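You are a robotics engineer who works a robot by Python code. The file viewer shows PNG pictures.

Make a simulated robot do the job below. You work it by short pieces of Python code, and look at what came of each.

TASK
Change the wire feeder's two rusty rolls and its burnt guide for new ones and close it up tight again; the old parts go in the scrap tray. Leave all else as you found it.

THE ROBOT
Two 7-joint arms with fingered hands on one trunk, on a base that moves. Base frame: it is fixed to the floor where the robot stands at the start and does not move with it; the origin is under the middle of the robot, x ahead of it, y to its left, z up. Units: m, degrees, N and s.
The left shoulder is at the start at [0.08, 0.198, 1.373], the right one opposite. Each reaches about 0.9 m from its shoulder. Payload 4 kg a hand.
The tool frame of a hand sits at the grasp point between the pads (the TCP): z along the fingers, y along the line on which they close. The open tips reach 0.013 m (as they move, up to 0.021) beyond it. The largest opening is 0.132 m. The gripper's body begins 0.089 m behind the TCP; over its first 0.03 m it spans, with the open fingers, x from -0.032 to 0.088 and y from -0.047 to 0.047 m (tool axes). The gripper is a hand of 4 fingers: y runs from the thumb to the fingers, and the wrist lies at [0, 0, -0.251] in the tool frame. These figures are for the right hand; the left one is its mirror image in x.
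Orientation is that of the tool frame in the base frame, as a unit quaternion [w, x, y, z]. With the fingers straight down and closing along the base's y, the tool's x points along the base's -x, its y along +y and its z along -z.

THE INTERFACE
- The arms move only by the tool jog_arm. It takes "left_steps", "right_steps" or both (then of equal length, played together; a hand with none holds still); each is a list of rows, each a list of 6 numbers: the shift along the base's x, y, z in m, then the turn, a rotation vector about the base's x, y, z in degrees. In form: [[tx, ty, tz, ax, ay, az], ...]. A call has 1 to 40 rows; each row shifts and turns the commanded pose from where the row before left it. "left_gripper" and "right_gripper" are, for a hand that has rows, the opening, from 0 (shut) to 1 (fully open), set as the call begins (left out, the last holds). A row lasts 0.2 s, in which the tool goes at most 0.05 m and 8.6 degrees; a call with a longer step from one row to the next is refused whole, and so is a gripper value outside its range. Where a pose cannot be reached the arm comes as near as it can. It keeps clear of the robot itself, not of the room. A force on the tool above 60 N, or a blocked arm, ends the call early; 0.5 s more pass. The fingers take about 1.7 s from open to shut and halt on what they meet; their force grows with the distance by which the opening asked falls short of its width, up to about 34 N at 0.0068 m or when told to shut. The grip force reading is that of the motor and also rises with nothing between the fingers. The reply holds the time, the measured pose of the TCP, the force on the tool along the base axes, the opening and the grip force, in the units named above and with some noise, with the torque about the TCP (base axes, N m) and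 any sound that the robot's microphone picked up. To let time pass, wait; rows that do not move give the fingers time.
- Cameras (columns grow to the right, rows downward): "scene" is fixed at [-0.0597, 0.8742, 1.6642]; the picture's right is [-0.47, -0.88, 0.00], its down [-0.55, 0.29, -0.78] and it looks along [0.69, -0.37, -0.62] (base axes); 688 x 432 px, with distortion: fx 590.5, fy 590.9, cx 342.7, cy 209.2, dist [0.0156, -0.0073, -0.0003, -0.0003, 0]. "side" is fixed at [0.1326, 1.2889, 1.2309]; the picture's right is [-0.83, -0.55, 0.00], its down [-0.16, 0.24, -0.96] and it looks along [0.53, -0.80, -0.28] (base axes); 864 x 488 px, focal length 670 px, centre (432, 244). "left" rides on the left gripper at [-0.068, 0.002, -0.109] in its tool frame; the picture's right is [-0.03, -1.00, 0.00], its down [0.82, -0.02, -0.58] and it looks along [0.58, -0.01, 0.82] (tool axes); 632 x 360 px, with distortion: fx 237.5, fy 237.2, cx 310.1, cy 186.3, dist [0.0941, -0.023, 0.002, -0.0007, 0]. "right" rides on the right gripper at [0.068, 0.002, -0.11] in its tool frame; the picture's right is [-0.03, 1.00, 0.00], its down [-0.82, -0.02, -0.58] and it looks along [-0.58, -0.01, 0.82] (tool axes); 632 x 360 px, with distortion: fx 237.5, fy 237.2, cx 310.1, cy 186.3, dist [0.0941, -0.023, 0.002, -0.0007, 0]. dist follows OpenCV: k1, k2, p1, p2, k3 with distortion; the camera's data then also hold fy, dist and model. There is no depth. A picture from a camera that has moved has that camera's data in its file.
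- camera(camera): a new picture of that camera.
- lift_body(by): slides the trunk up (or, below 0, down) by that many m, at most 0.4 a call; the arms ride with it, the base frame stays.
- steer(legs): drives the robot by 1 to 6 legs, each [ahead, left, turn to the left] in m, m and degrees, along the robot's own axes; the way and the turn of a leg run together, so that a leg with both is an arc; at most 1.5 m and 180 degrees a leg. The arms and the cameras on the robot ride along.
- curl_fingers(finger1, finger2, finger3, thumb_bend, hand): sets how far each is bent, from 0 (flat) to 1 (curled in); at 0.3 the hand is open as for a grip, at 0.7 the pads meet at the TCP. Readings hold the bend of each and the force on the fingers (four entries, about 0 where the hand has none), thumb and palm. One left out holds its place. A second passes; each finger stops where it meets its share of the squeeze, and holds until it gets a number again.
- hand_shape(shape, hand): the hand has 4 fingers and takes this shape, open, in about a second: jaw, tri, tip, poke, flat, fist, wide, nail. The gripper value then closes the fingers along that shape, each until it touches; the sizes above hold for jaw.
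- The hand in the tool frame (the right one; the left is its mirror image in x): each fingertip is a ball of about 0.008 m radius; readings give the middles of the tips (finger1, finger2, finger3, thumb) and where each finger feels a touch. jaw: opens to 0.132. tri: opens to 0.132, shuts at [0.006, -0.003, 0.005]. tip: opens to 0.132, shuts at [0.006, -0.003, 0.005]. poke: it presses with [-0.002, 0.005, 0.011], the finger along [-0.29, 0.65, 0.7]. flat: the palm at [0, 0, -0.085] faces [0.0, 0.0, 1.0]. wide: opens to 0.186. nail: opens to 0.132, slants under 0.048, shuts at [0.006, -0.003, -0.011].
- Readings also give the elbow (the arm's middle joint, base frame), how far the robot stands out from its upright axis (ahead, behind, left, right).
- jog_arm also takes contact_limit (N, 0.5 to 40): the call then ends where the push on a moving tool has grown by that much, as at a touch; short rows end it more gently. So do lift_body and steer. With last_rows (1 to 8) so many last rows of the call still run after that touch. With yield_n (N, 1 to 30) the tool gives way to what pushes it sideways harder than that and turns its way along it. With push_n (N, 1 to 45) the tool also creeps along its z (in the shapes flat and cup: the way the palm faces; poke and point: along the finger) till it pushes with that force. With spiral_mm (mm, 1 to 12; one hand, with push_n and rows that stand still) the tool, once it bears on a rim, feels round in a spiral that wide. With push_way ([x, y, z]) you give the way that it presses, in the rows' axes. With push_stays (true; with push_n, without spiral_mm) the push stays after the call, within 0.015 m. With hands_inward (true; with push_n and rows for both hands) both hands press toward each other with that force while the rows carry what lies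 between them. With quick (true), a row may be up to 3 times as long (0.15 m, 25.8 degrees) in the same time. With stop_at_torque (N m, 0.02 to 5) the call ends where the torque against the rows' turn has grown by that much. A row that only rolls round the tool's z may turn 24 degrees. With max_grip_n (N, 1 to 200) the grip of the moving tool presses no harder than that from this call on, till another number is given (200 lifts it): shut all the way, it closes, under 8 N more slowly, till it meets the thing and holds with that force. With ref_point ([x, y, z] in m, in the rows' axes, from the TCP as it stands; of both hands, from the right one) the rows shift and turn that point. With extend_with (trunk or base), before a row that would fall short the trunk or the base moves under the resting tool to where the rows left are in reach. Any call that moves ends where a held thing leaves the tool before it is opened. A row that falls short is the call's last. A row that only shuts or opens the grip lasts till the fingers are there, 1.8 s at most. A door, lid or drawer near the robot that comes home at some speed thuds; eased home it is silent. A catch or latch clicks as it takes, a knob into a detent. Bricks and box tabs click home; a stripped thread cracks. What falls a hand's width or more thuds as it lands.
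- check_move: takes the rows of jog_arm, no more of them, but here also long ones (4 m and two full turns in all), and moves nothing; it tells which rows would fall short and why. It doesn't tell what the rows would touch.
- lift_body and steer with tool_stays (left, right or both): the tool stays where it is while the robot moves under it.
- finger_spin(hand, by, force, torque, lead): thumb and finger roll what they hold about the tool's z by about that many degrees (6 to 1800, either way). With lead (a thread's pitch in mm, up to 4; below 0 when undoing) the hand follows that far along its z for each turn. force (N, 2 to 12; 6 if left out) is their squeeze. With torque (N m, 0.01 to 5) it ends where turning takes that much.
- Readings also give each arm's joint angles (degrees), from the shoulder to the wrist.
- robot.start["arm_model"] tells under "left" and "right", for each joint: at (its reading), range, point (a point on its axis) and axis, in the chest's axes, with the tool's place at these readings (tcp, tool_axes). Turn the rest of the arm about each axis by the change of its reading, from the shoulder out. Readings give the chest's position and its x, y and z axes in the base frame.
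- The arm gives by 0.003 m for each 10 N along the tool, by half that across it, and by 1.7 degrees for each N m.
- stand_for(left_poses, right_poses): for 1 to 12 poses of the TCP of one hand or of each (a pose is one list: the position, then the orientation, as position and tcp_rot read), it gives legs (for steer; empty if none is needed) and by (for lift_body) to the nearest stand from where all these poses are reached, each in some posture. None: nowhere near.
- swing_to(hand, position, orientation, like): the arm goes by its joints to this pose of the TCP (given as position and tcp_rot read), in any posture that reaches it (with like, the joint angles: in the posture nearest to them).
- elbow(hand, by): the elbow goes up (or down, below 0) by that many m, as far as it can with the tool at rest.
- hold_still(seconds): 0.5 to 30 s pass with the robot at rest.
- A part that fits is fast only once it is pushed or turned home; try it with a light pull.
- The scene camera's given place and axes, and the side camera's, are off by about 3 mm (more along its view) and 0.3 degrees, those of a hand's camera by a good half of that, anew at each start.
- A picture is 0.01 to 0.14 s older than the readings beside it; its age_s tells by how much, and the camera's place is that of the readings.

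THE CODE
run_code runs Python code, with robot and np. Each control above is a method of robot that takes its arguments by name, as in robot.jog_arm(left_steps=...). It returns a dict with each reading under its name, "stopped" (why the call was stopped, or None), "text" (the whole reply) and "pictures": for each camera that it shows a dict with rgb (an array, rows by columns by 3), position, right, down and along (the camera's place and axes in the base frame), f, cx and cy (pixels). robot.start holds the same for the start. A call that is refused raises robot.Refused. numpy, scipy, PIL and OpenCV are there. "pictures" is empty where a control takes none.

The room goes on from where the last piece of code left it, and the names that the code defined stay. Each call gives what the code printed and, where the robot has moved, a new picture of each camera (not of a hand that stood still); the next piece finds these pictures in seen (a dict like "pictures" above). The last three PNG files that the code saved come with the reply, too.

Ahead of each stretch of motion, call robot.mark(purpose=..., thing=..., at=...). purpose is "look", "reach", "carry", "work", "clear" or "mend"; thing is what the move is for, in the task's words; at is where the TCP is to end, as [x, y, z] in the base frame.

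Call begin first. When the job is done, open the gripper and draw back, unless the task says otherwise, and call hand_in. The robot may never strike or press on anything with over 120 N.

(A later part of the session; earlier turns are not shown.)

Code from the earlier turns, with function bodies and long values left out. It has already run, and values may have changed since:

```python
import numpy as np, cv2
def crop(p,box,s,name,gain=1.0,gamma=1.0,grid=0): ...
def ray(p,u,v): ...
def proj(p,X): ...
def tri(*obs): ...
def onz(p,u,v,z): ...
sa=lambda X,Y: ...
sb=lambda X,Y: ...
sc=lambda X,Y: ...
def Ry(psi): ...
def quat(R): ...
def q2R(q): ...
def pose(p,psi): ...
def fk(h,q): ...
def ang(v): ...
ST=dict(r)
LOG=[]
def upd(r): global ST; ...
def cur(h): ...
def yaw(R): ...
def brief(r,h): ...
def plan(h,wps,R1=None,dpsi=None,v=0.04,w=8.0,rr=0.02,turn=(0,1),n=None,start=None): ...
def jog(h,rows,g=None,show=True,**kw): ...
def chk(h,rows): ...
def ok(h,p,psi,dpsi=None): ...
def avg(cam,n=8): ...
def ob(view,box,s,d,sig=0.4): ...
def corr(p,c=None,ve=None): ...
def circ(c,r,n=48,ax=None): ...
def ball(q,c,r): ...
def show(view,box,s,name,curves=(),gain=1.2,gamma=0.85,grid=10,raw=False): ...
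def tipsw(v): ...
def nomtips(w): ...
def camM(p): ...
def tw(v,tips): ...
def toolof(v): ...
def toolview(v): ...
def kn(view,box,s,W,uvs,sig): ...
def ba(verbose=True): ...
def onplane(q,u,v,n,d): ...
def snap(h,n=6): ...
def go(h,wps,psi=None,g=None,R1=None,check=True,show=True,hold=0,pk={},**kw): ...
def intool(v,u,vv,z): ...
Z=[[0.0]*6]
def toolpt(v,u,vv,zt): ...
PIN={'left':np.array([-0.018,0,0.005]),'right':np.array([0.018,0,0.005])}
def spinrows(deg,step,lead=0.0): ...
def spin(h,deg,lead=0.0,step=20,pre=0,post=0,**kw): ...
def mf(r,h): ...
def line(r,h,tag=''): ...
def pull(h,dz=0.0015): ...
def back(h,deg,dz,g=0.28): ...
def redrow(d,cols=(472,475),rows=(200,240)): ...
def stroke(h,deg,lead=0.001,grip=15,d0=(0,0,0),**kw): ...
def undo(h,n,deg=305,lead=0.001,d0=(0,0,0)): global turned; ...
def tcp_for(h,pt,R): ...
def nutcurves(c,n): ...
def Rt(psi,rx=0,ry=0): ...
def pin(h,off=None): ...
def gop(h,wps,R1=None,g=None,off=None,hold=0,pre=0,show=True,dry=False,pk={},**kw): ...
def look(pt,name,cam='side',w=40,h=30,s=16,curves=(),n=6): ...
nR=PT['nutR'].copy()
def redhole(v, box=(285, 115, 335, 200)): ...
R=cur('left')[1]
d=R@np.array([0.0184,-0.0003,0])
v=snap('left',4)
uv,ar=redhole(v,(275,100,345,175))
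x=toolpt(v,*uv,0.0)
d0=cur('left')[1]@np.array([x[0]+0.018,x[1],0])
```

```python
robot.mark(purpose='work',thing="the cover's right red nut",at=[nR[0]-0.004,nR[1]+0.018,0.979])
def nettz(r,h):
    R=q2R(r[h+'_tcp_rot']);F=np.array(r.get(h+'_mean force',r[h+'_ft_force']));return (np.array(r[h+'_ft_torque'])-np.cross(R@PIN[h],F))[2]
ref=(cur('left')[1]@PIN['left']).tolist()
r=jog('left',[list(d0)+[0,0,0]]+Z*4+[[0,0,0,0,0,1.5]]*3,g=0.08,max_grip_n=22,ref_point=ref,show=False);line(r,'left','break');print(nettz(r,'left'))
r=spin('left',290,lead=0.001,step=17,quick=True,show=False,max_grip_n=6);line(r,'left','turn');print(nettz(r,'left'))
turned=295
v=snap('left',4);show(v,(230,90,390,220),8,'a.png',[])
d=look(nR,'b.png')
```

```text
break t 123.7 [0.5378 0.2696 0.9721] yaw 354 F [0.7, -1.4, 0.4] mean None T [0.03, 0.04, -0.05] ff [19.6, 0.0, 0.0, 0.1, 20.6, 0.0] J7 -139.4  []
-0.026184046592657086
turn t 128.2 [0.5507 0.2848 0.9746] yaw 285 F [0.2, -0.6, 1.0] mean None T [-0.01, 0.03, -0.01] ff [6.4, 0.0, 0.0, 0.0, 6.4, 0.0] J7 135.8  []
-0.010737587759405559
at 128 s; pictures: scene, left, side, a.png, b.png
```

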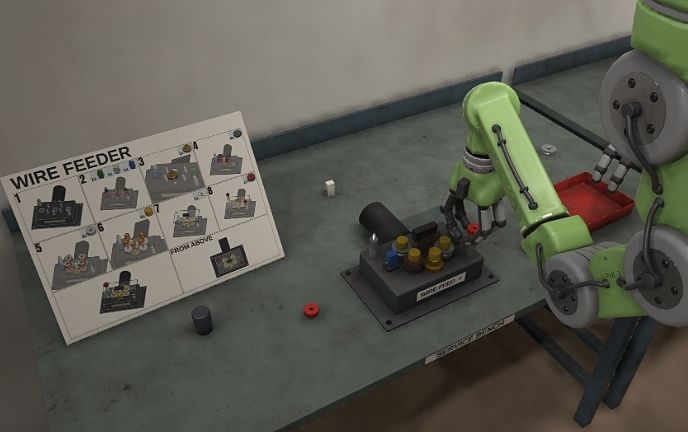

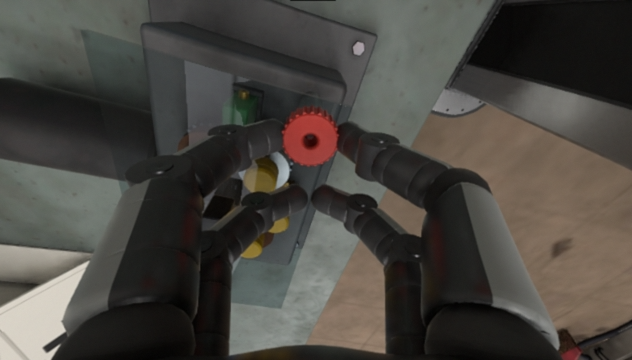

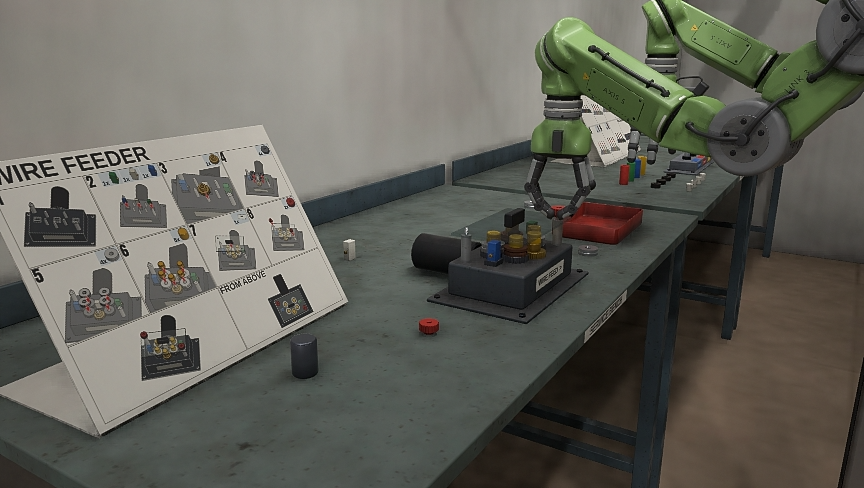

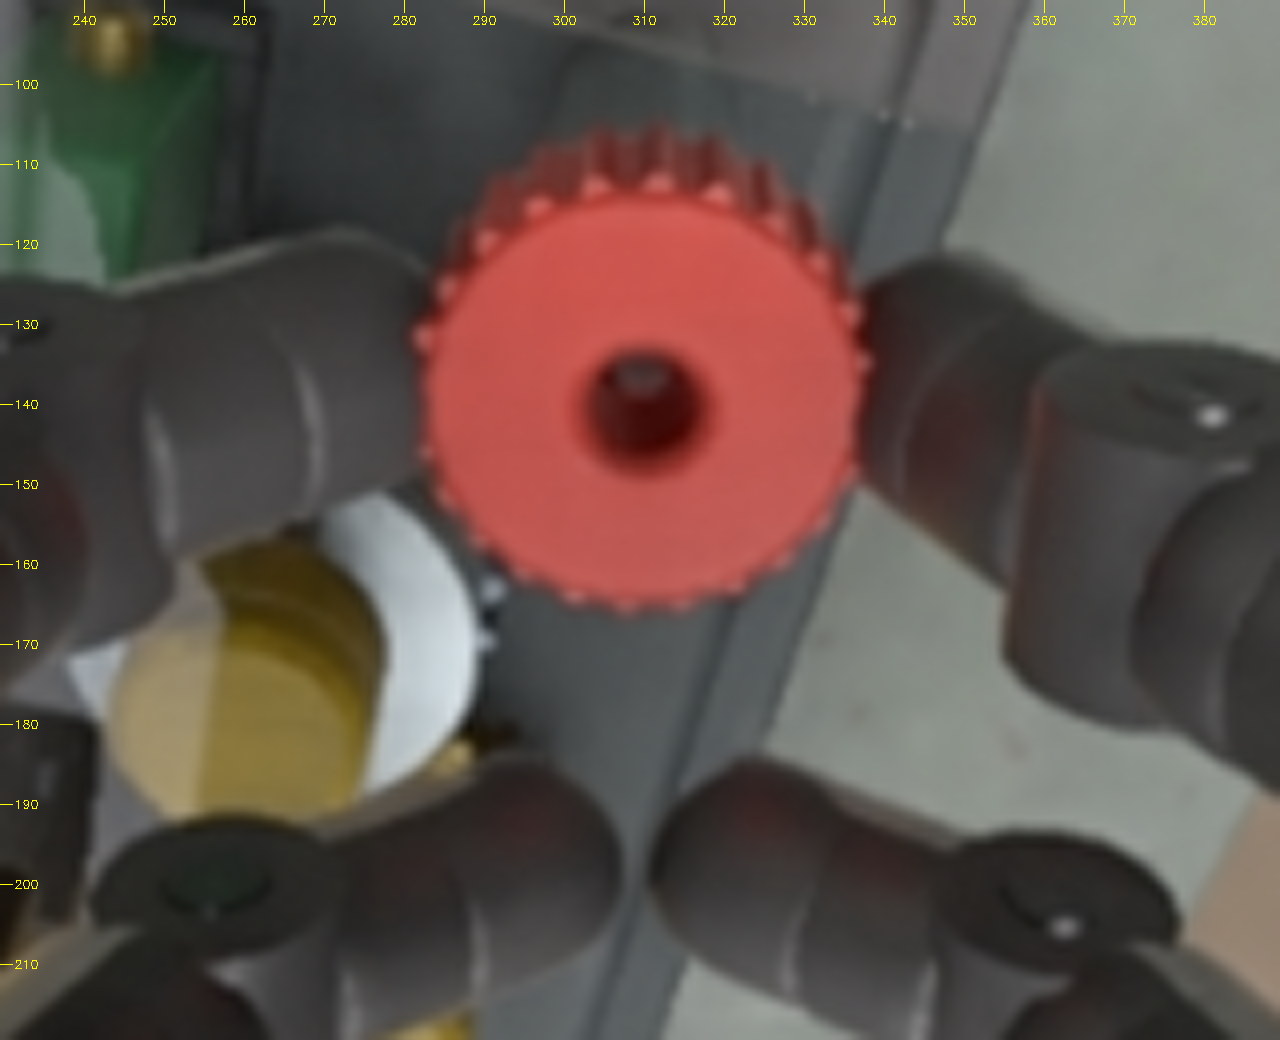

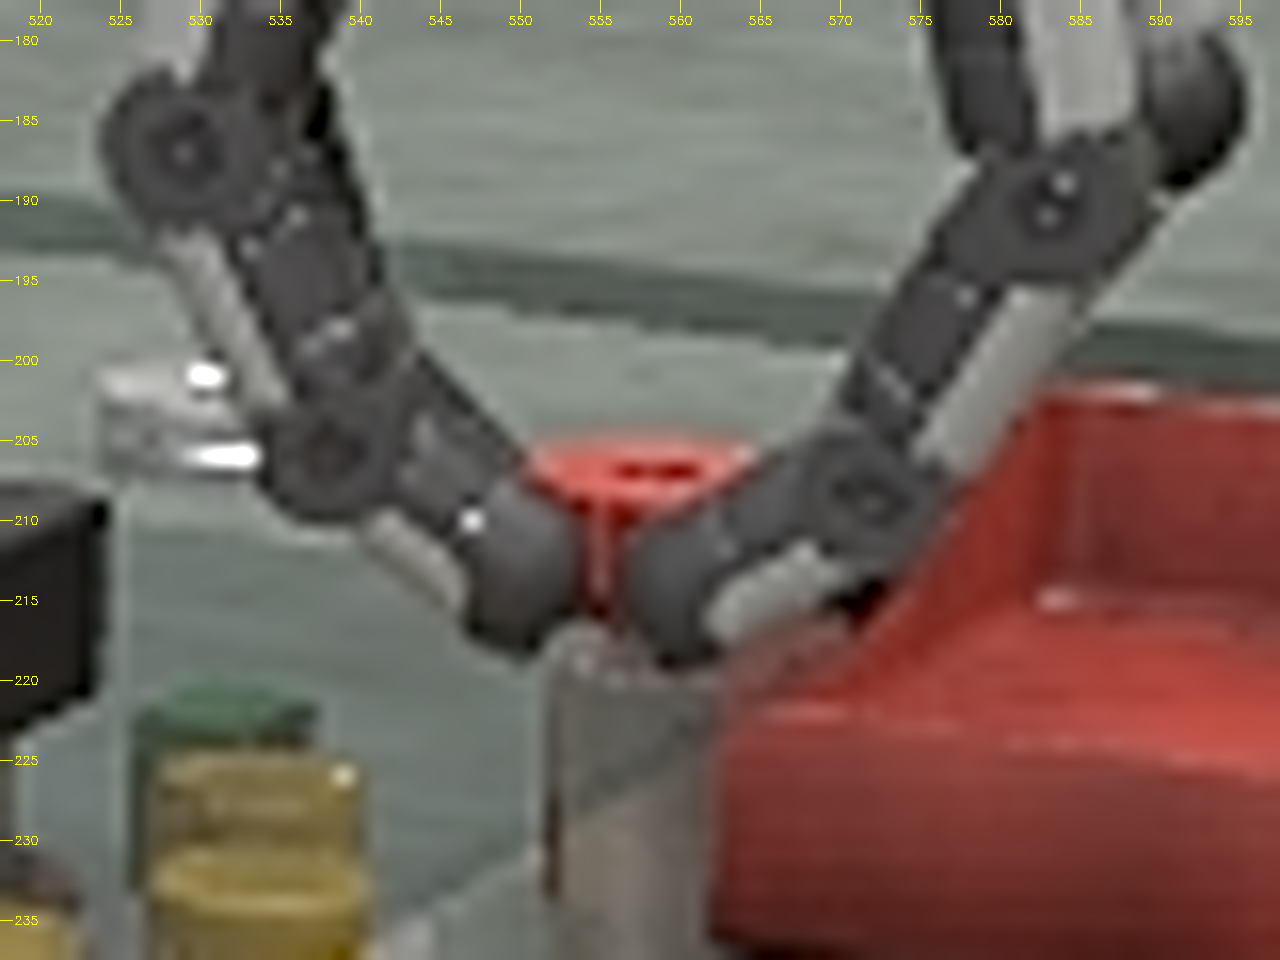

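```python
def nutfit(v,box=(268,90,352,185)):
    """top face of a red nut in the tool frame, from its hole and its width"""
    uv,_=redhole(v,box);x0,y0,x1,y1=box
    a=v['rgbf'][int(uv[1])-6:int(uv[1])+2,int(uv[0])-34:int(uv[0])+35]
    c=(a[...,0]-a[...,1])/(a[...,0]+a[...,1]+1);c=c.mean(0);hi=np.median(np.r_[c[14:22],c[-22:-14]])
    w=np.clip(c/hi,0,1);w[14:-14]=1;w[w<0.15]=0
    return uv,w.sum()
def state(h,tag=''):
    v=snap(h,4);uv,w=nutfit(v);zt=(toolof(v)[0][2]+cur(h)[0][2])/2-ztop()
    x=toolpt(v,*uv,zt);print(tag,'hole',uv.round(1),'width %.1f'%w,'in tool',x);return v,x
ztop=lambda: nR[2]+turned/360e3
def cycle(h,deg,grip=5):
    global turned
    back(h,-deg,0.0 if not pulled else -0.0015)
    v,x=state(h);R=cur(h)[1];d0=R@(x-[PIN[h][0],0,-0.0003]);d0=np.clip(d0,-0.002,0.002)
    r=stroke(h,deg,grip=grip,d0=d0);turned+=deg;return r
pulled=False
for i in range(3):
    r=cycle('left',295)
    if r['stopped']: break
print(turned);v=snap('left',4);show(v,(230,90,390,220),8,'a.png',[]);d=look(nR,'b.png')
```

```text
back t 132.8 [0.5382 0.2709 0.972 ] yaw 350 F [-0.1, 0.7, -0.4] mean None T [0.02, 0.01, 0.01] ff [0.0, 0.0, 0.1, 0.0, 0.0, 0.0] J7 -139.1  []
 hole [312.1 141.6] width 55.1 in tool [-0.0184 -0.0006 -0.0015]
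turn t 137.3 [0.552  0.2841 0.9752] yaw 285 F [-1.2, 0.8, 0.4] mean None T [0.03, -0.03, -0.05] ff [4.8, 0.0, 0.0, 0.0, 5.9, 0.0] J7 129.7  []
back t 141.9 [0.5372 0.2705 0.9757] yaw 350 F [-0.3, -0.2, -0.1] mean None T [0.0, 0.03, 0.02] ff [0.0, 0.0, 0.0, 0.0, 0.0, 0.0] J7 -139.1  []
 hole [310.2 139.1] width 54.4 in tool [-0.0186  0.0003  0.0007]
turn t 146.3 [0.5509 0.2862 0.9759] yaw 285 F [-2.1, -0.3, -0.7] mean None T [0.02, 0.06, -0.04] ff [4.0, 0.0, 0.0, 0.0, 5.7, 0.0] J7 128.9  []
back t 150.9 [0.5398 0.2719 0.9755] yaw 350 F [0.0, -0.4, 1.0] mean None T [-0.01, 0.0, -0.02] ff [0.1, 0.0, 0.0, 0.0, 0.0, 0.0] J7 -139.5  []
 hole [312.  142.3] width 53.9 in tool [-0.0173 -0.0006  0.    ]
turn t 156.0 [0.5529 0.2834 0.9766] yaw 285 F [0.1, 0.6, -0.7] mean None T [-0.03, 0.02, -0.01] ff [3.3, 0.0, 0.0, 0.0, 3.2, 0.0] J7 128.9  []
1180
at 156 s; pictures: scene, left, side, a.png, b.png
```

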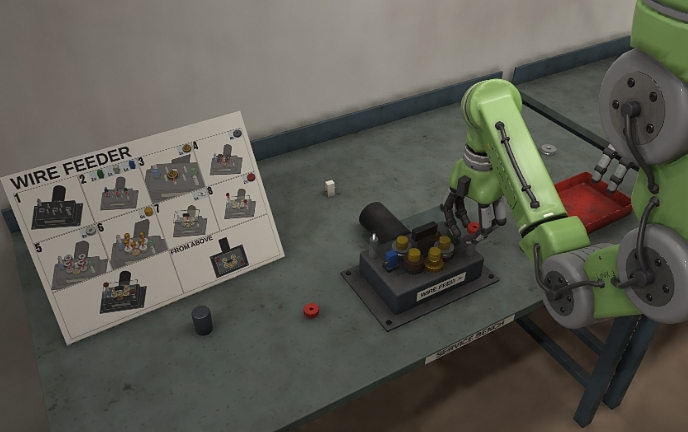

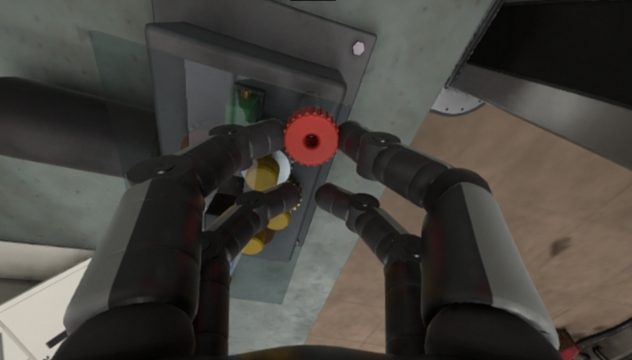

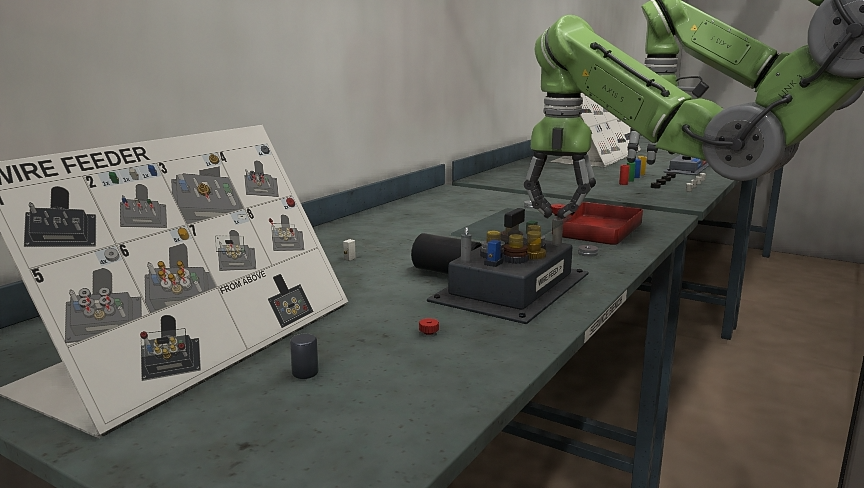

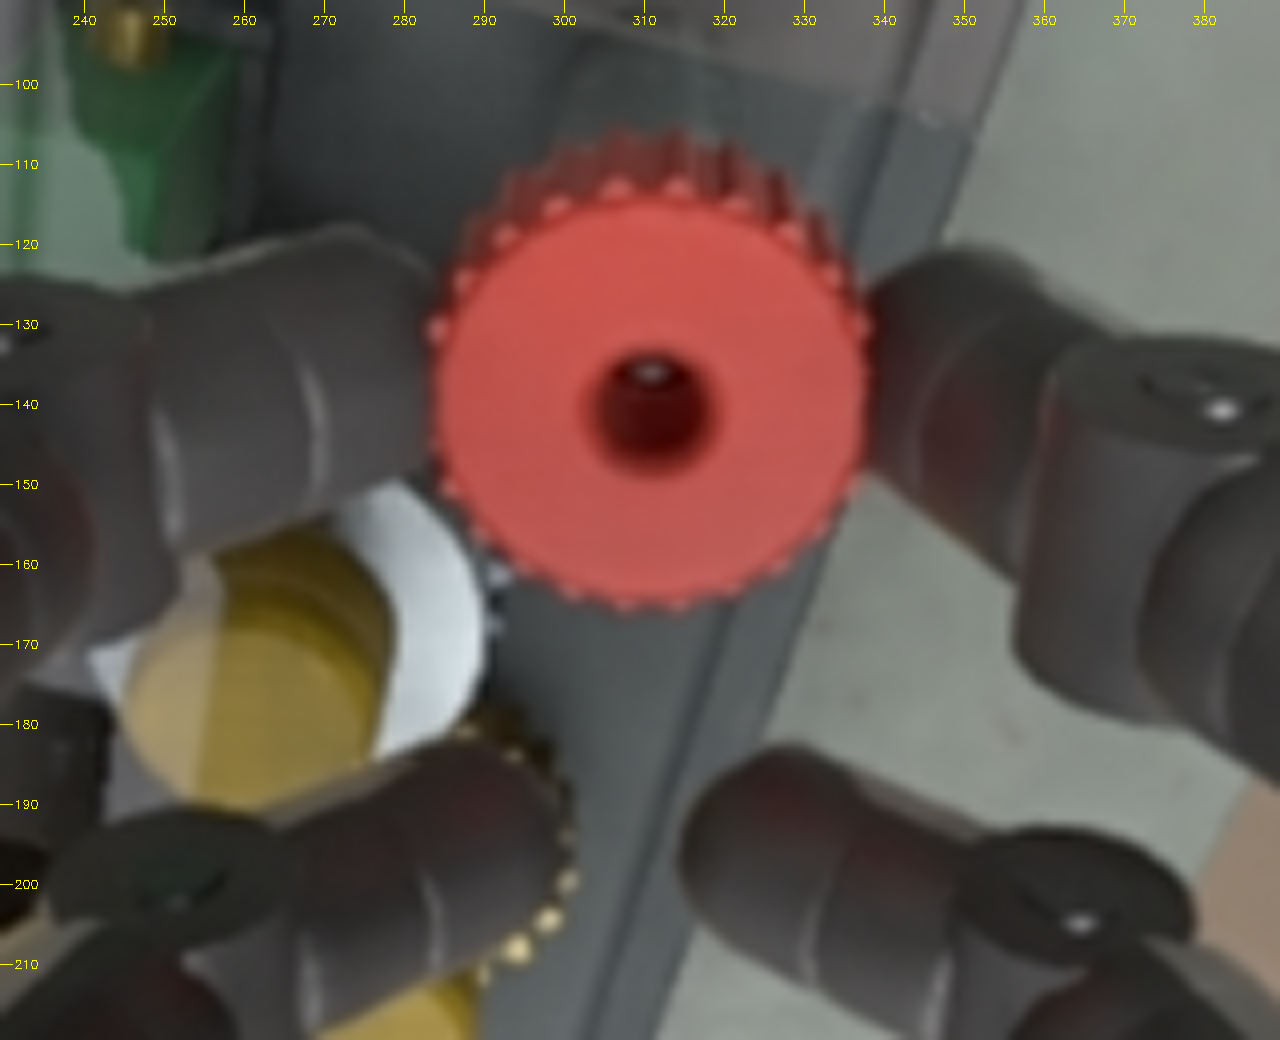

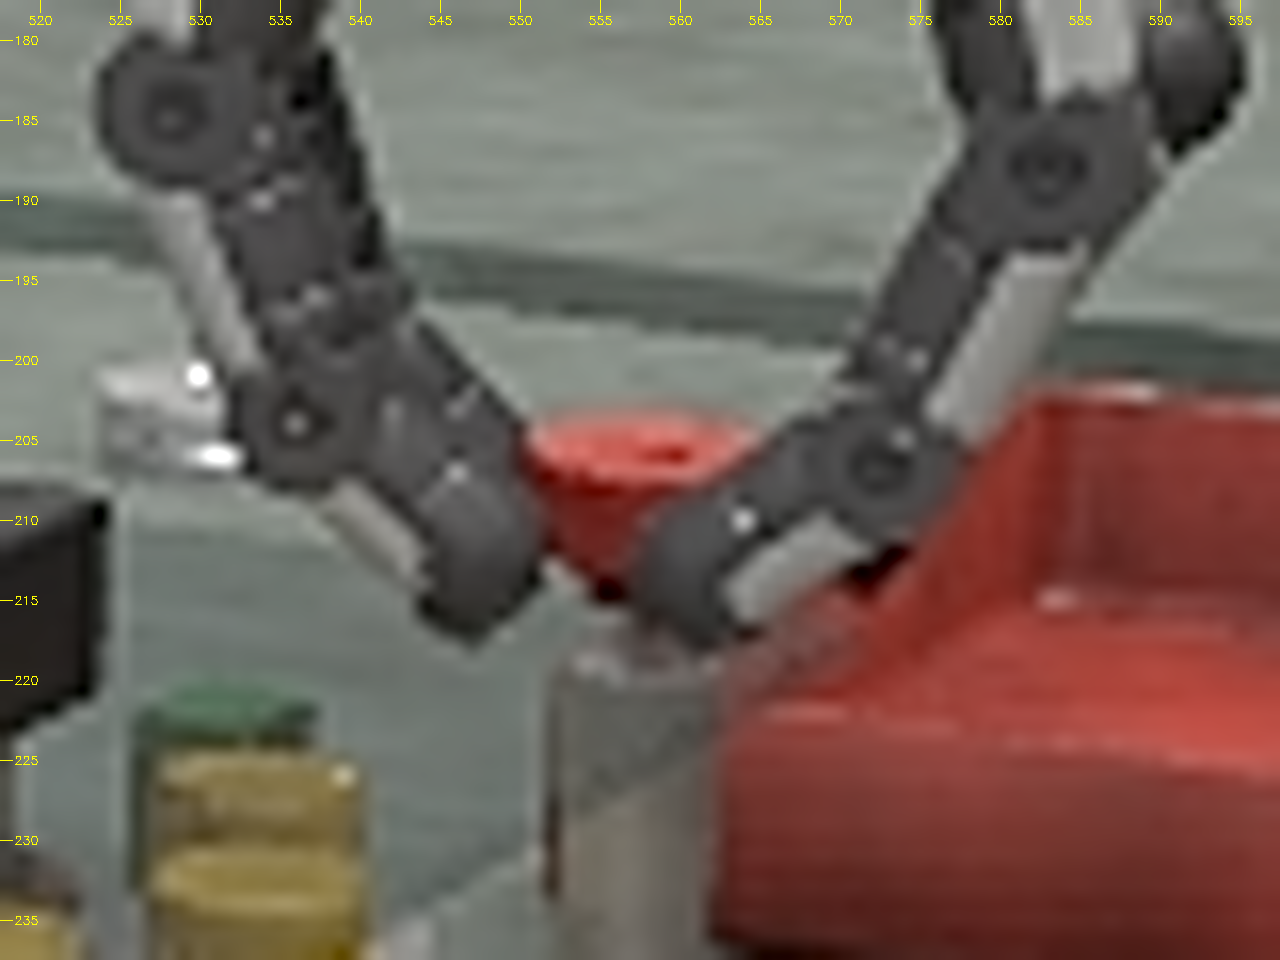

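```python
for i in range(3):
    r=cycle('left',295,grip=5)
    if r['stopped']: break
    if turned<1600: continue
    r=pull('left',0.0012);pulled=True
    if mf(r,'left')[2]>-0.7: print('free?');break
print(turned);v=snap('left',4);print(redhole(v,(268,90,352,185)));show(v,(230,90,390,220),8,'a.png',[]);d=look(nR,'b.png')
```

```text
back t 160.5 [0.5377 0.2711 0.9781] yaw 350 F [0.1, -0.6, 0.1] mean None T [0.0, -0.02, 0.02] ff [0.0, 0.1, 0.0, 0.0, 0.1, 0.0] J7 -139.6  []
 hole [310.2 139.8] width 54.2 in tool [-0.018   0.0003  0.0012]
turn t 165.1 [0.5524 0.2839 0.9763] yaw 285 F [-0.4, 0.4, 0.0] mean None T [0.01, 0.0, 0.02] ff [4.3, 0.1, 0.1, 0.1, 3.9, 0.0] J7 128.9  []
back t 170.0 [0.5386 0.2699 0.9769] yaw 350 F [0.6, -0.3, 1.2] mean None T [-0.03, 0.03, -0.01] ff [0.0, 0.0, 0.0, 0.0, 0.1, 0.0] J7 -138.9  []
 hole [309.3 141.1] width 54.2 in tool [-0.0179  0.0007 -0.0001]
turn t 174.9 [0.5523 0.2854 0.977 ] yaw 285 F [-1.0, -1.0, 1.2] mean None T [-0.02, 0.02, -0.03] ff [3.4, 0.0, 0.0, 0.0, 4.9, 0.0] J7 128.9  []
pull t 176.0 [0.5523 0.2844 0.9787] yaw 285 F [-1.8, -0.4, -1.3] mean [-1.25, -0.89, -2.15] T [0.02, 0.02, -0.04] ff [3.2, 0.0, 0.0, 0.1, 4.9, 0.0] J7 128.8  []
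back t 180.4 [0.5386 0.2718 0.9777] yaw 350 F [0.2, 0.2, 0.4] mean None T [0.0, 0.01, 0.01] ff [0.0, 0.1, 0.0, 0.0, 0.1, 0.0] J7 -139.9  []
 hole [311.1 141.1] width 54.5 in tool [-0.0178 -0.0002  0.0002]
turn t 185.2 [0.5514 0.2856 0.9803] yaw 285 F [0.7, -0.1, 0.0] mean None T [0.01, -0.01, 0.02] ff [5.1, 0.1, 0.0, 0.0, 5.0, 0.1] J7 128.9  []
pull t 185.9 [0.5516 0.286  0.9806] yaw 285 F [0.3, 0.6, -0.8] mean [-0.18, 0.71, -0.09] T [-0.03, 0.0, -0.03] ff [5.0, 0.1, 0.0, 0.1, 5.1, 0.0] J7 128.8  []
free?
2065
(array([309.8846, 141.2115]), np.int32(156))
at 186 s; pictures: scene, left, side, a.png, b.png
```

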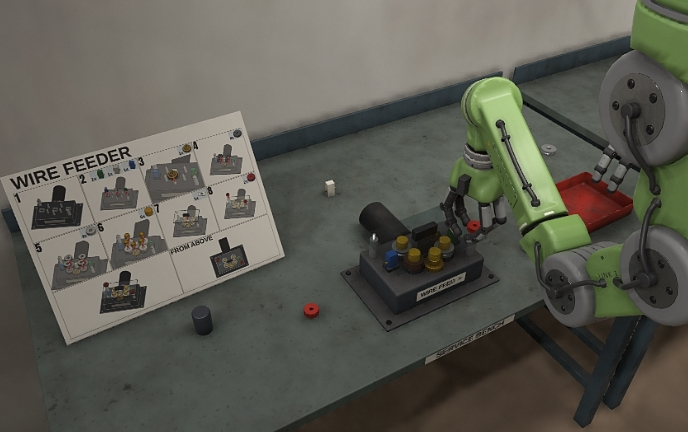

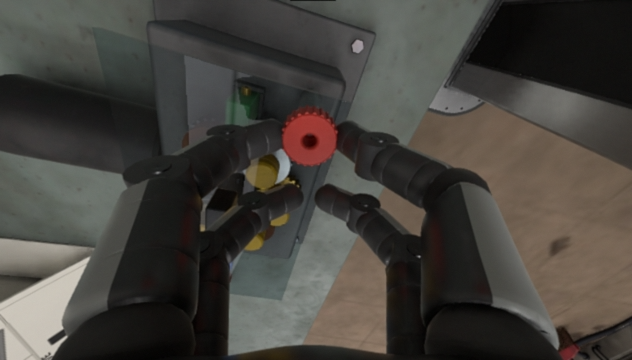

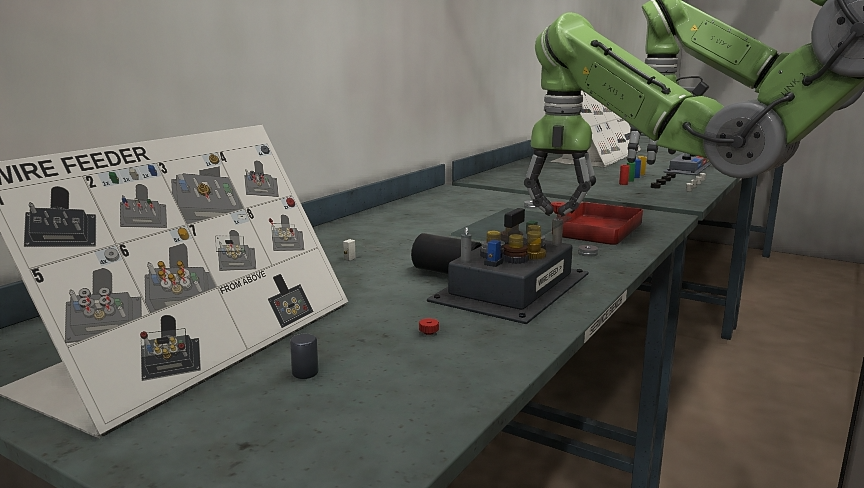

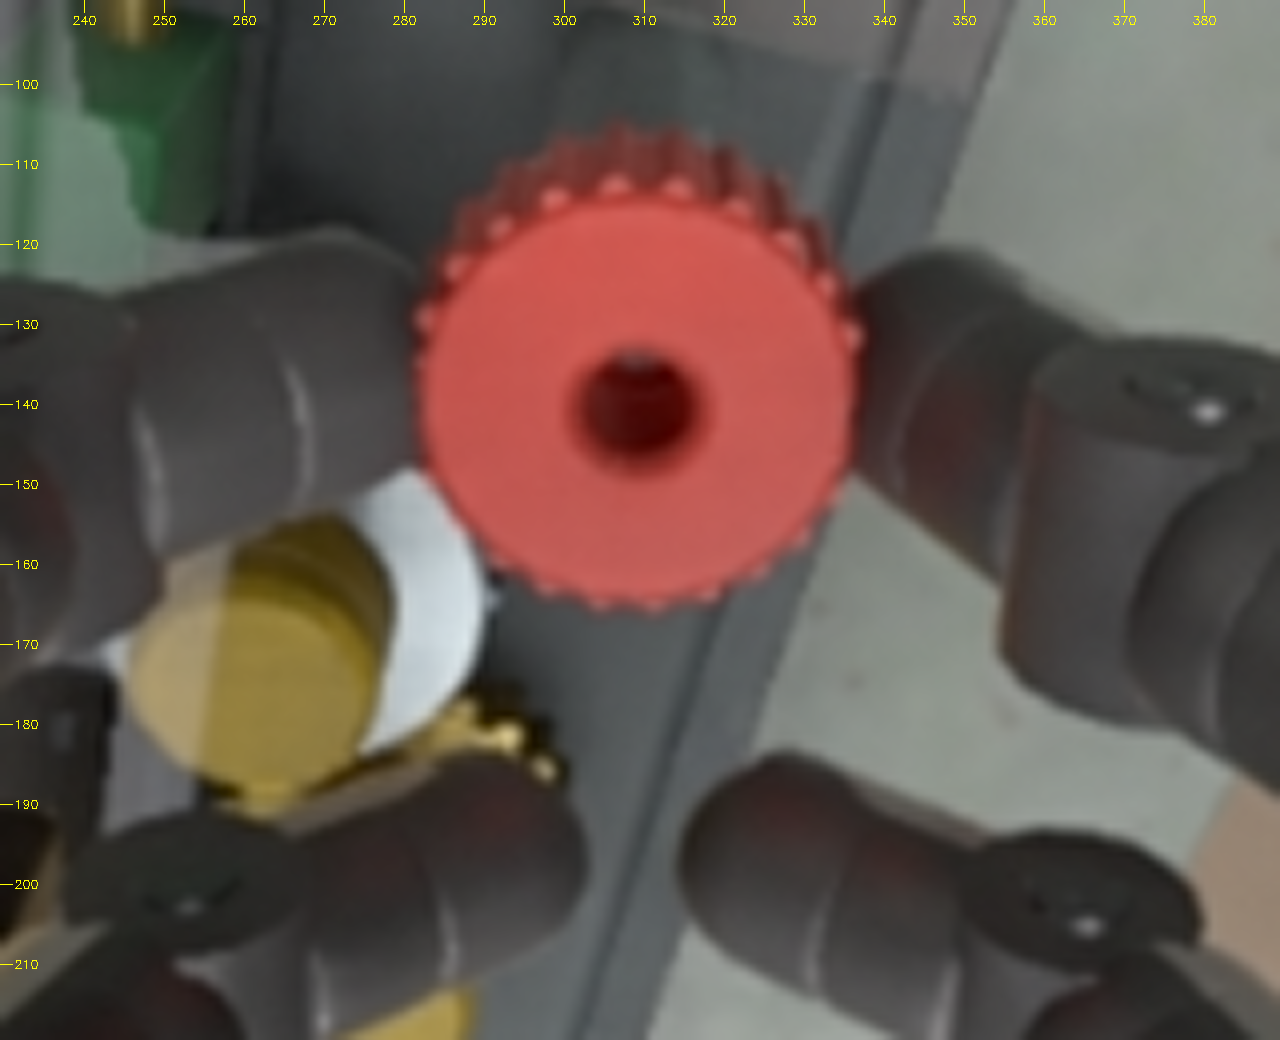

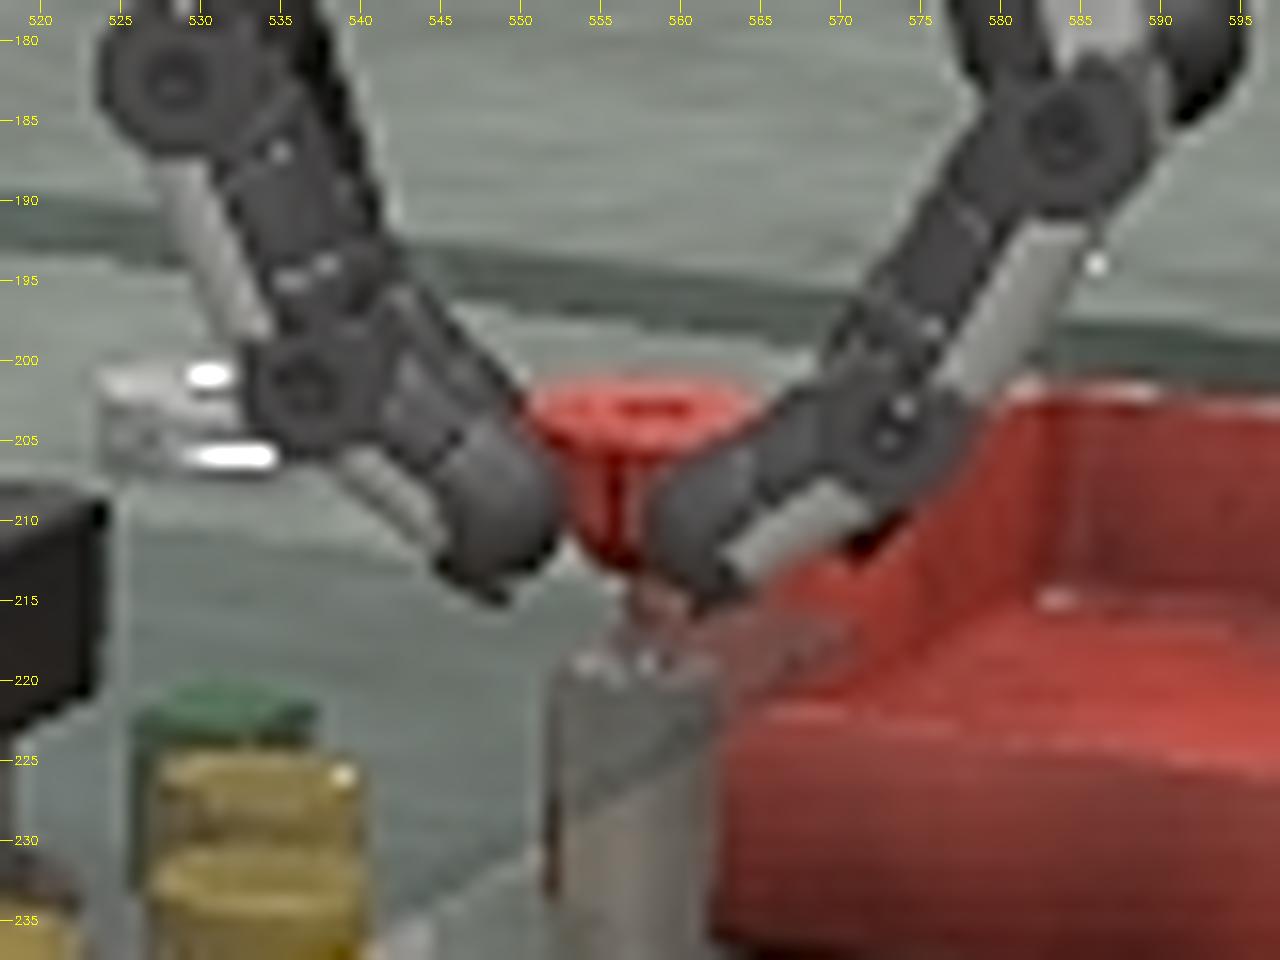

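```python
parkR=np.array([0.635,0.165])
robot.mark(purpose='carry',thing="the cover's right red nut",at=[parkR[0]+0.012,parkR[1]+0.013,0.868])
r=jog('left',[[0,0,z,0,0,0] for z in (0.002,0.005,0.005,0.002)],max_grip_n=4,show=False);line(r,'left')
v=snap('left',4);print(redhole(v,(268,90,352,185)));show(v,(230,90,390,220),8,'a.png',[]);d=look(nR,'b.png')
```

```text
t 187.0 [0.5515 0.2857 0.9945] yaw 285 F [0.7, -0.2, -0.1] mean None T [-0.02, 0.02, -0.01] ff [4.3, 0.0, 0.1, 0.1, 4.3, 0.0] J7 128.9  []
(array([309.4438, 141.0938]), np.int32(160))
at 187 s; pictures: scene, left, side, a.png, b.png
```

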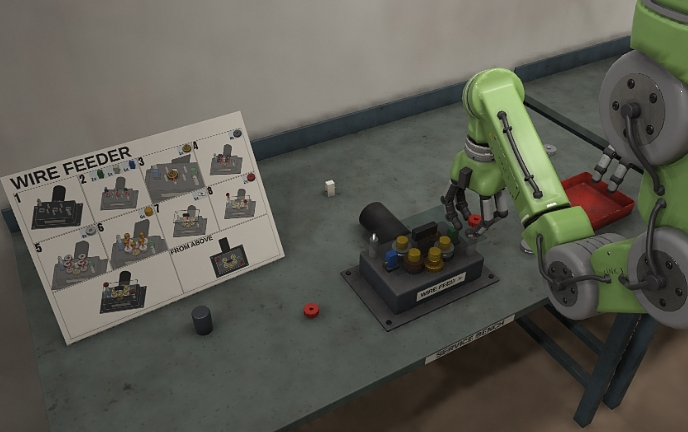

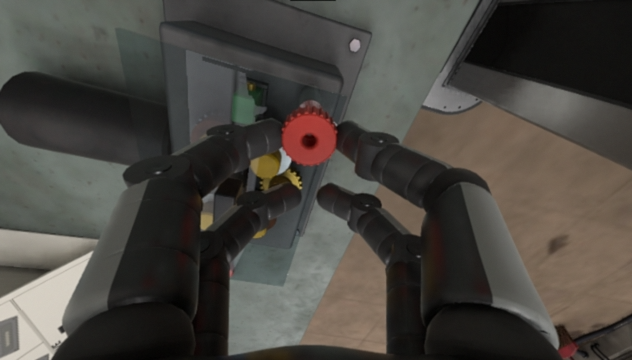

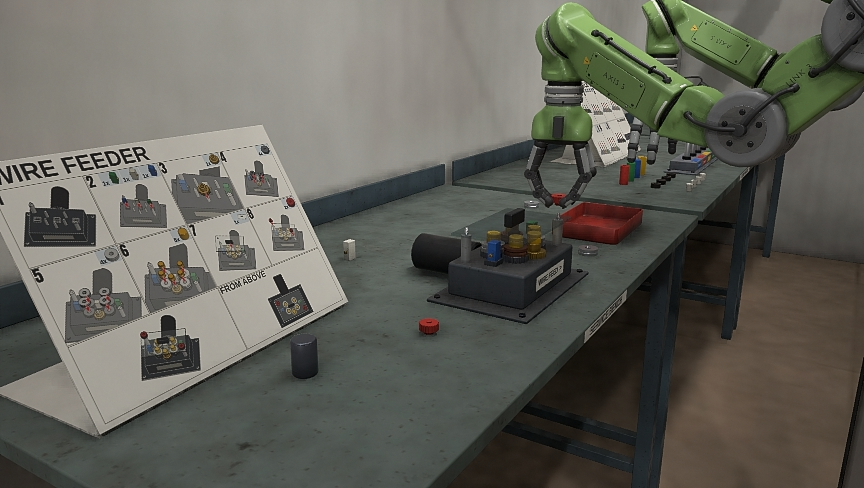

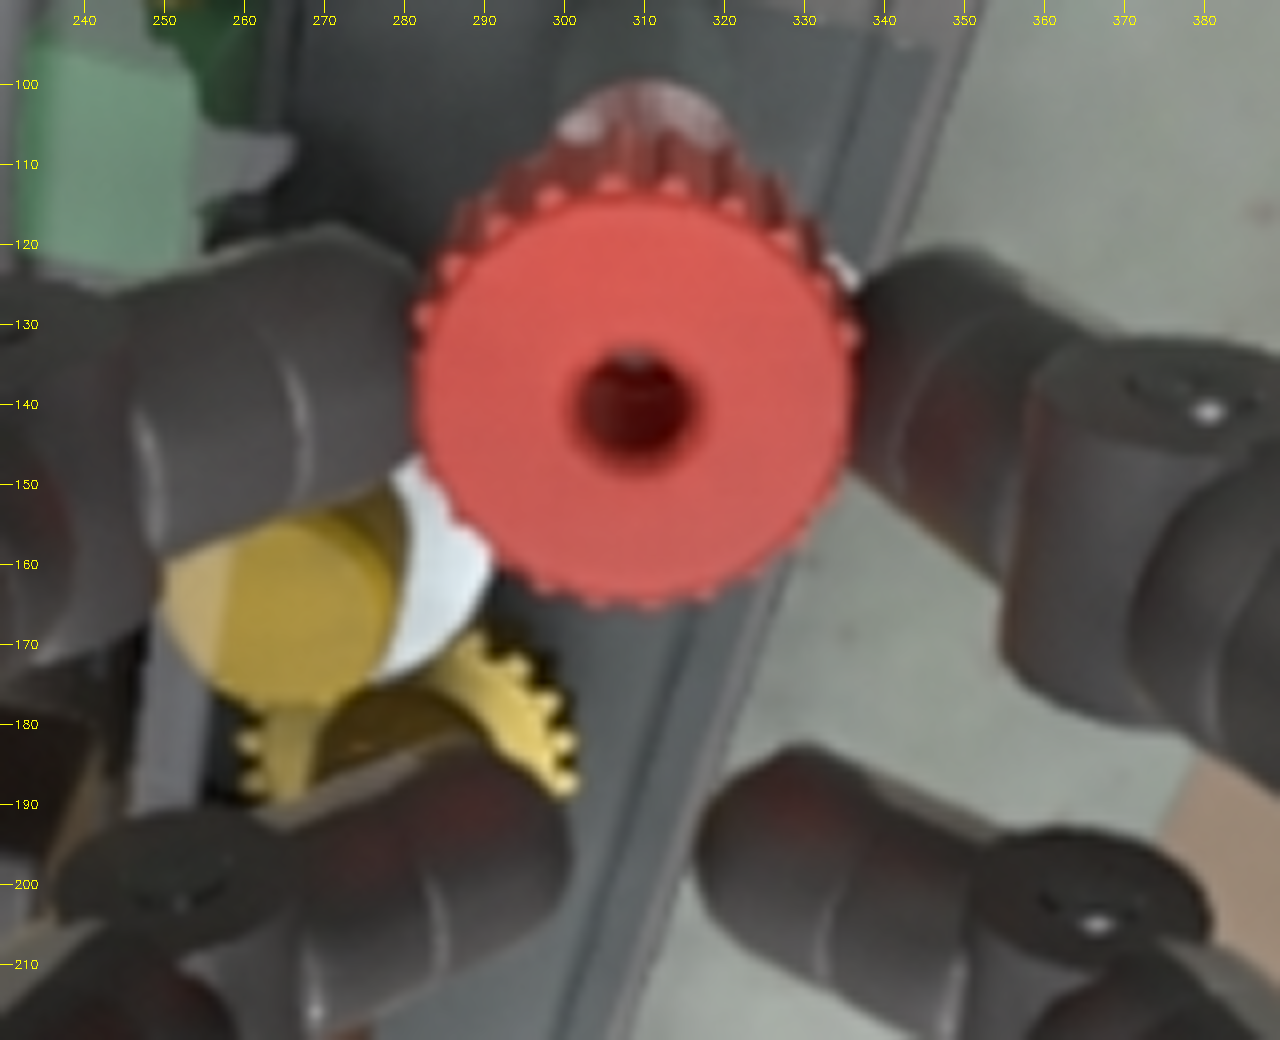

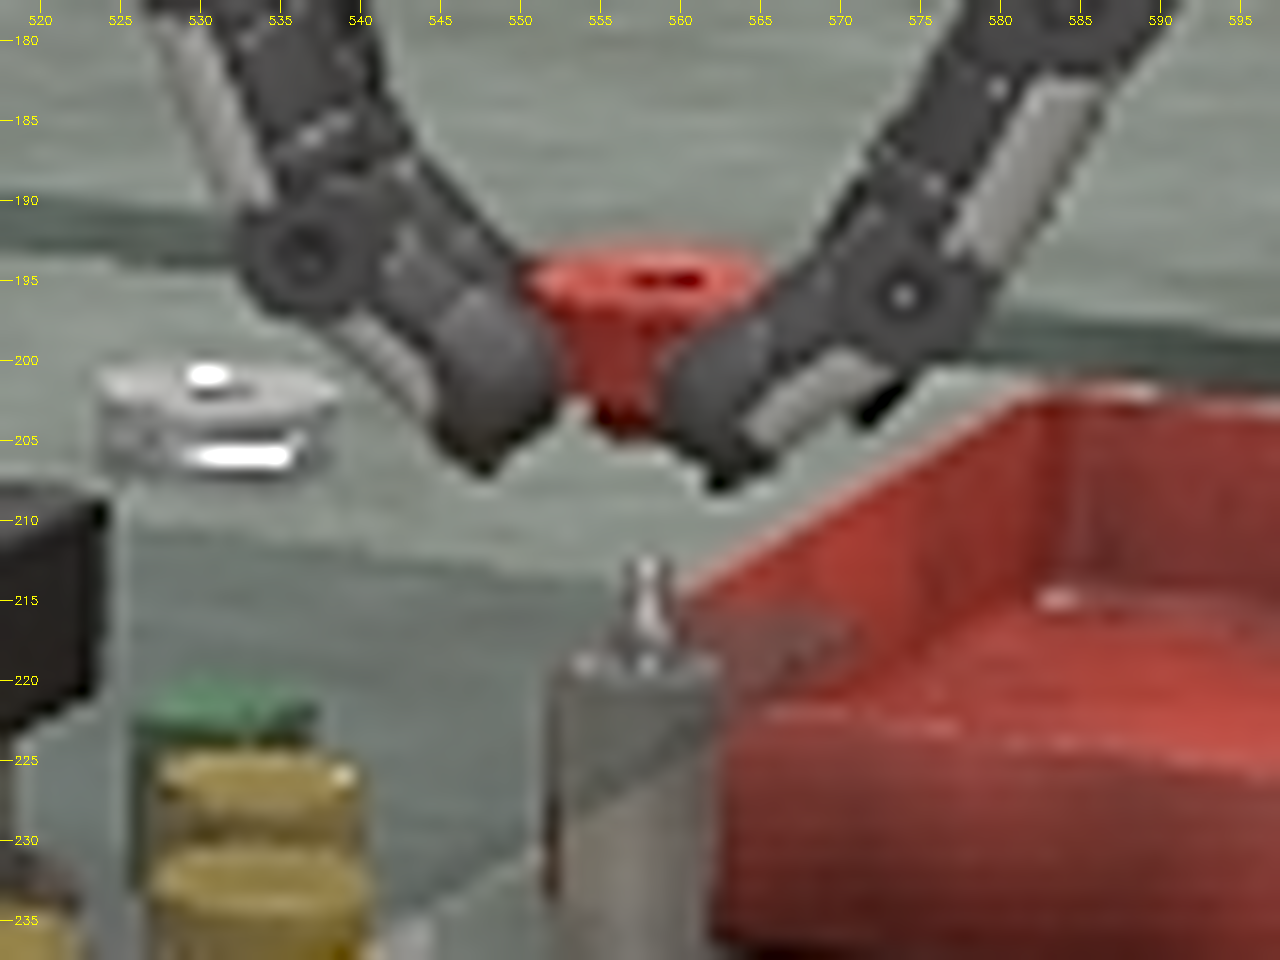

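```python
parkR=np.array([0.645,0.15])
robot.mark(purpose='carry',thing="the cover's right red nut",at=[parkR[0],parkR[1]+0.018,0.868])
r=gop('left',[[parkR[0]-0.01,parkR[1]+0.005,0.99],[parkR[0],parkR[1],0.867]],Ry(271),pk=dict(v=0.035,rr=0.04),show=False);line(r,'left')
v=snap('left',3);print(redhole(v,(268,90,352,185)))
r=jog('left',[[0,0,-0.001,0,0,0]]*9,contact_limit=1.2,show=False);line(r,'left')
v=snap('left',4);print(redhole(v,(268,90,352,185)));show(v,(230,90,390,220),8,'a.png',[]);d=look([*parkR,0.86],'b.png','scene',30,25,20)
```

```text
t 189.4 [0.6443 0.1672 0.8716] yaw 271 F [0.7, 0.5, 0.0] mean None T [0.04, 0.02, 0.0] ff [4.2, 0.0, 0.1, 0.0, 4.2, 0.0] J7 157.7  []
(array([309.6953, 140.9615]), np.int32(169))
 t 191.5 [0.6441 0.1675 0.866 ] yaw 271 F [-0.4, 0.5, 0.0] mean None T [0.01, -0.02, 0.0] ff [4.3, 0.0, 0.0, 0.1, 4.4, 0.0] J7 158.5 stopped in row 8 (left hand): the force on the tool changed by as much as was asked; the commanded pose now lies on the row's line, as far along as the tool got []
(array([309.8394, 141.0212]), np.int32(165))
at 192 s; pictures: scene, left, side, a.png, b.png
```

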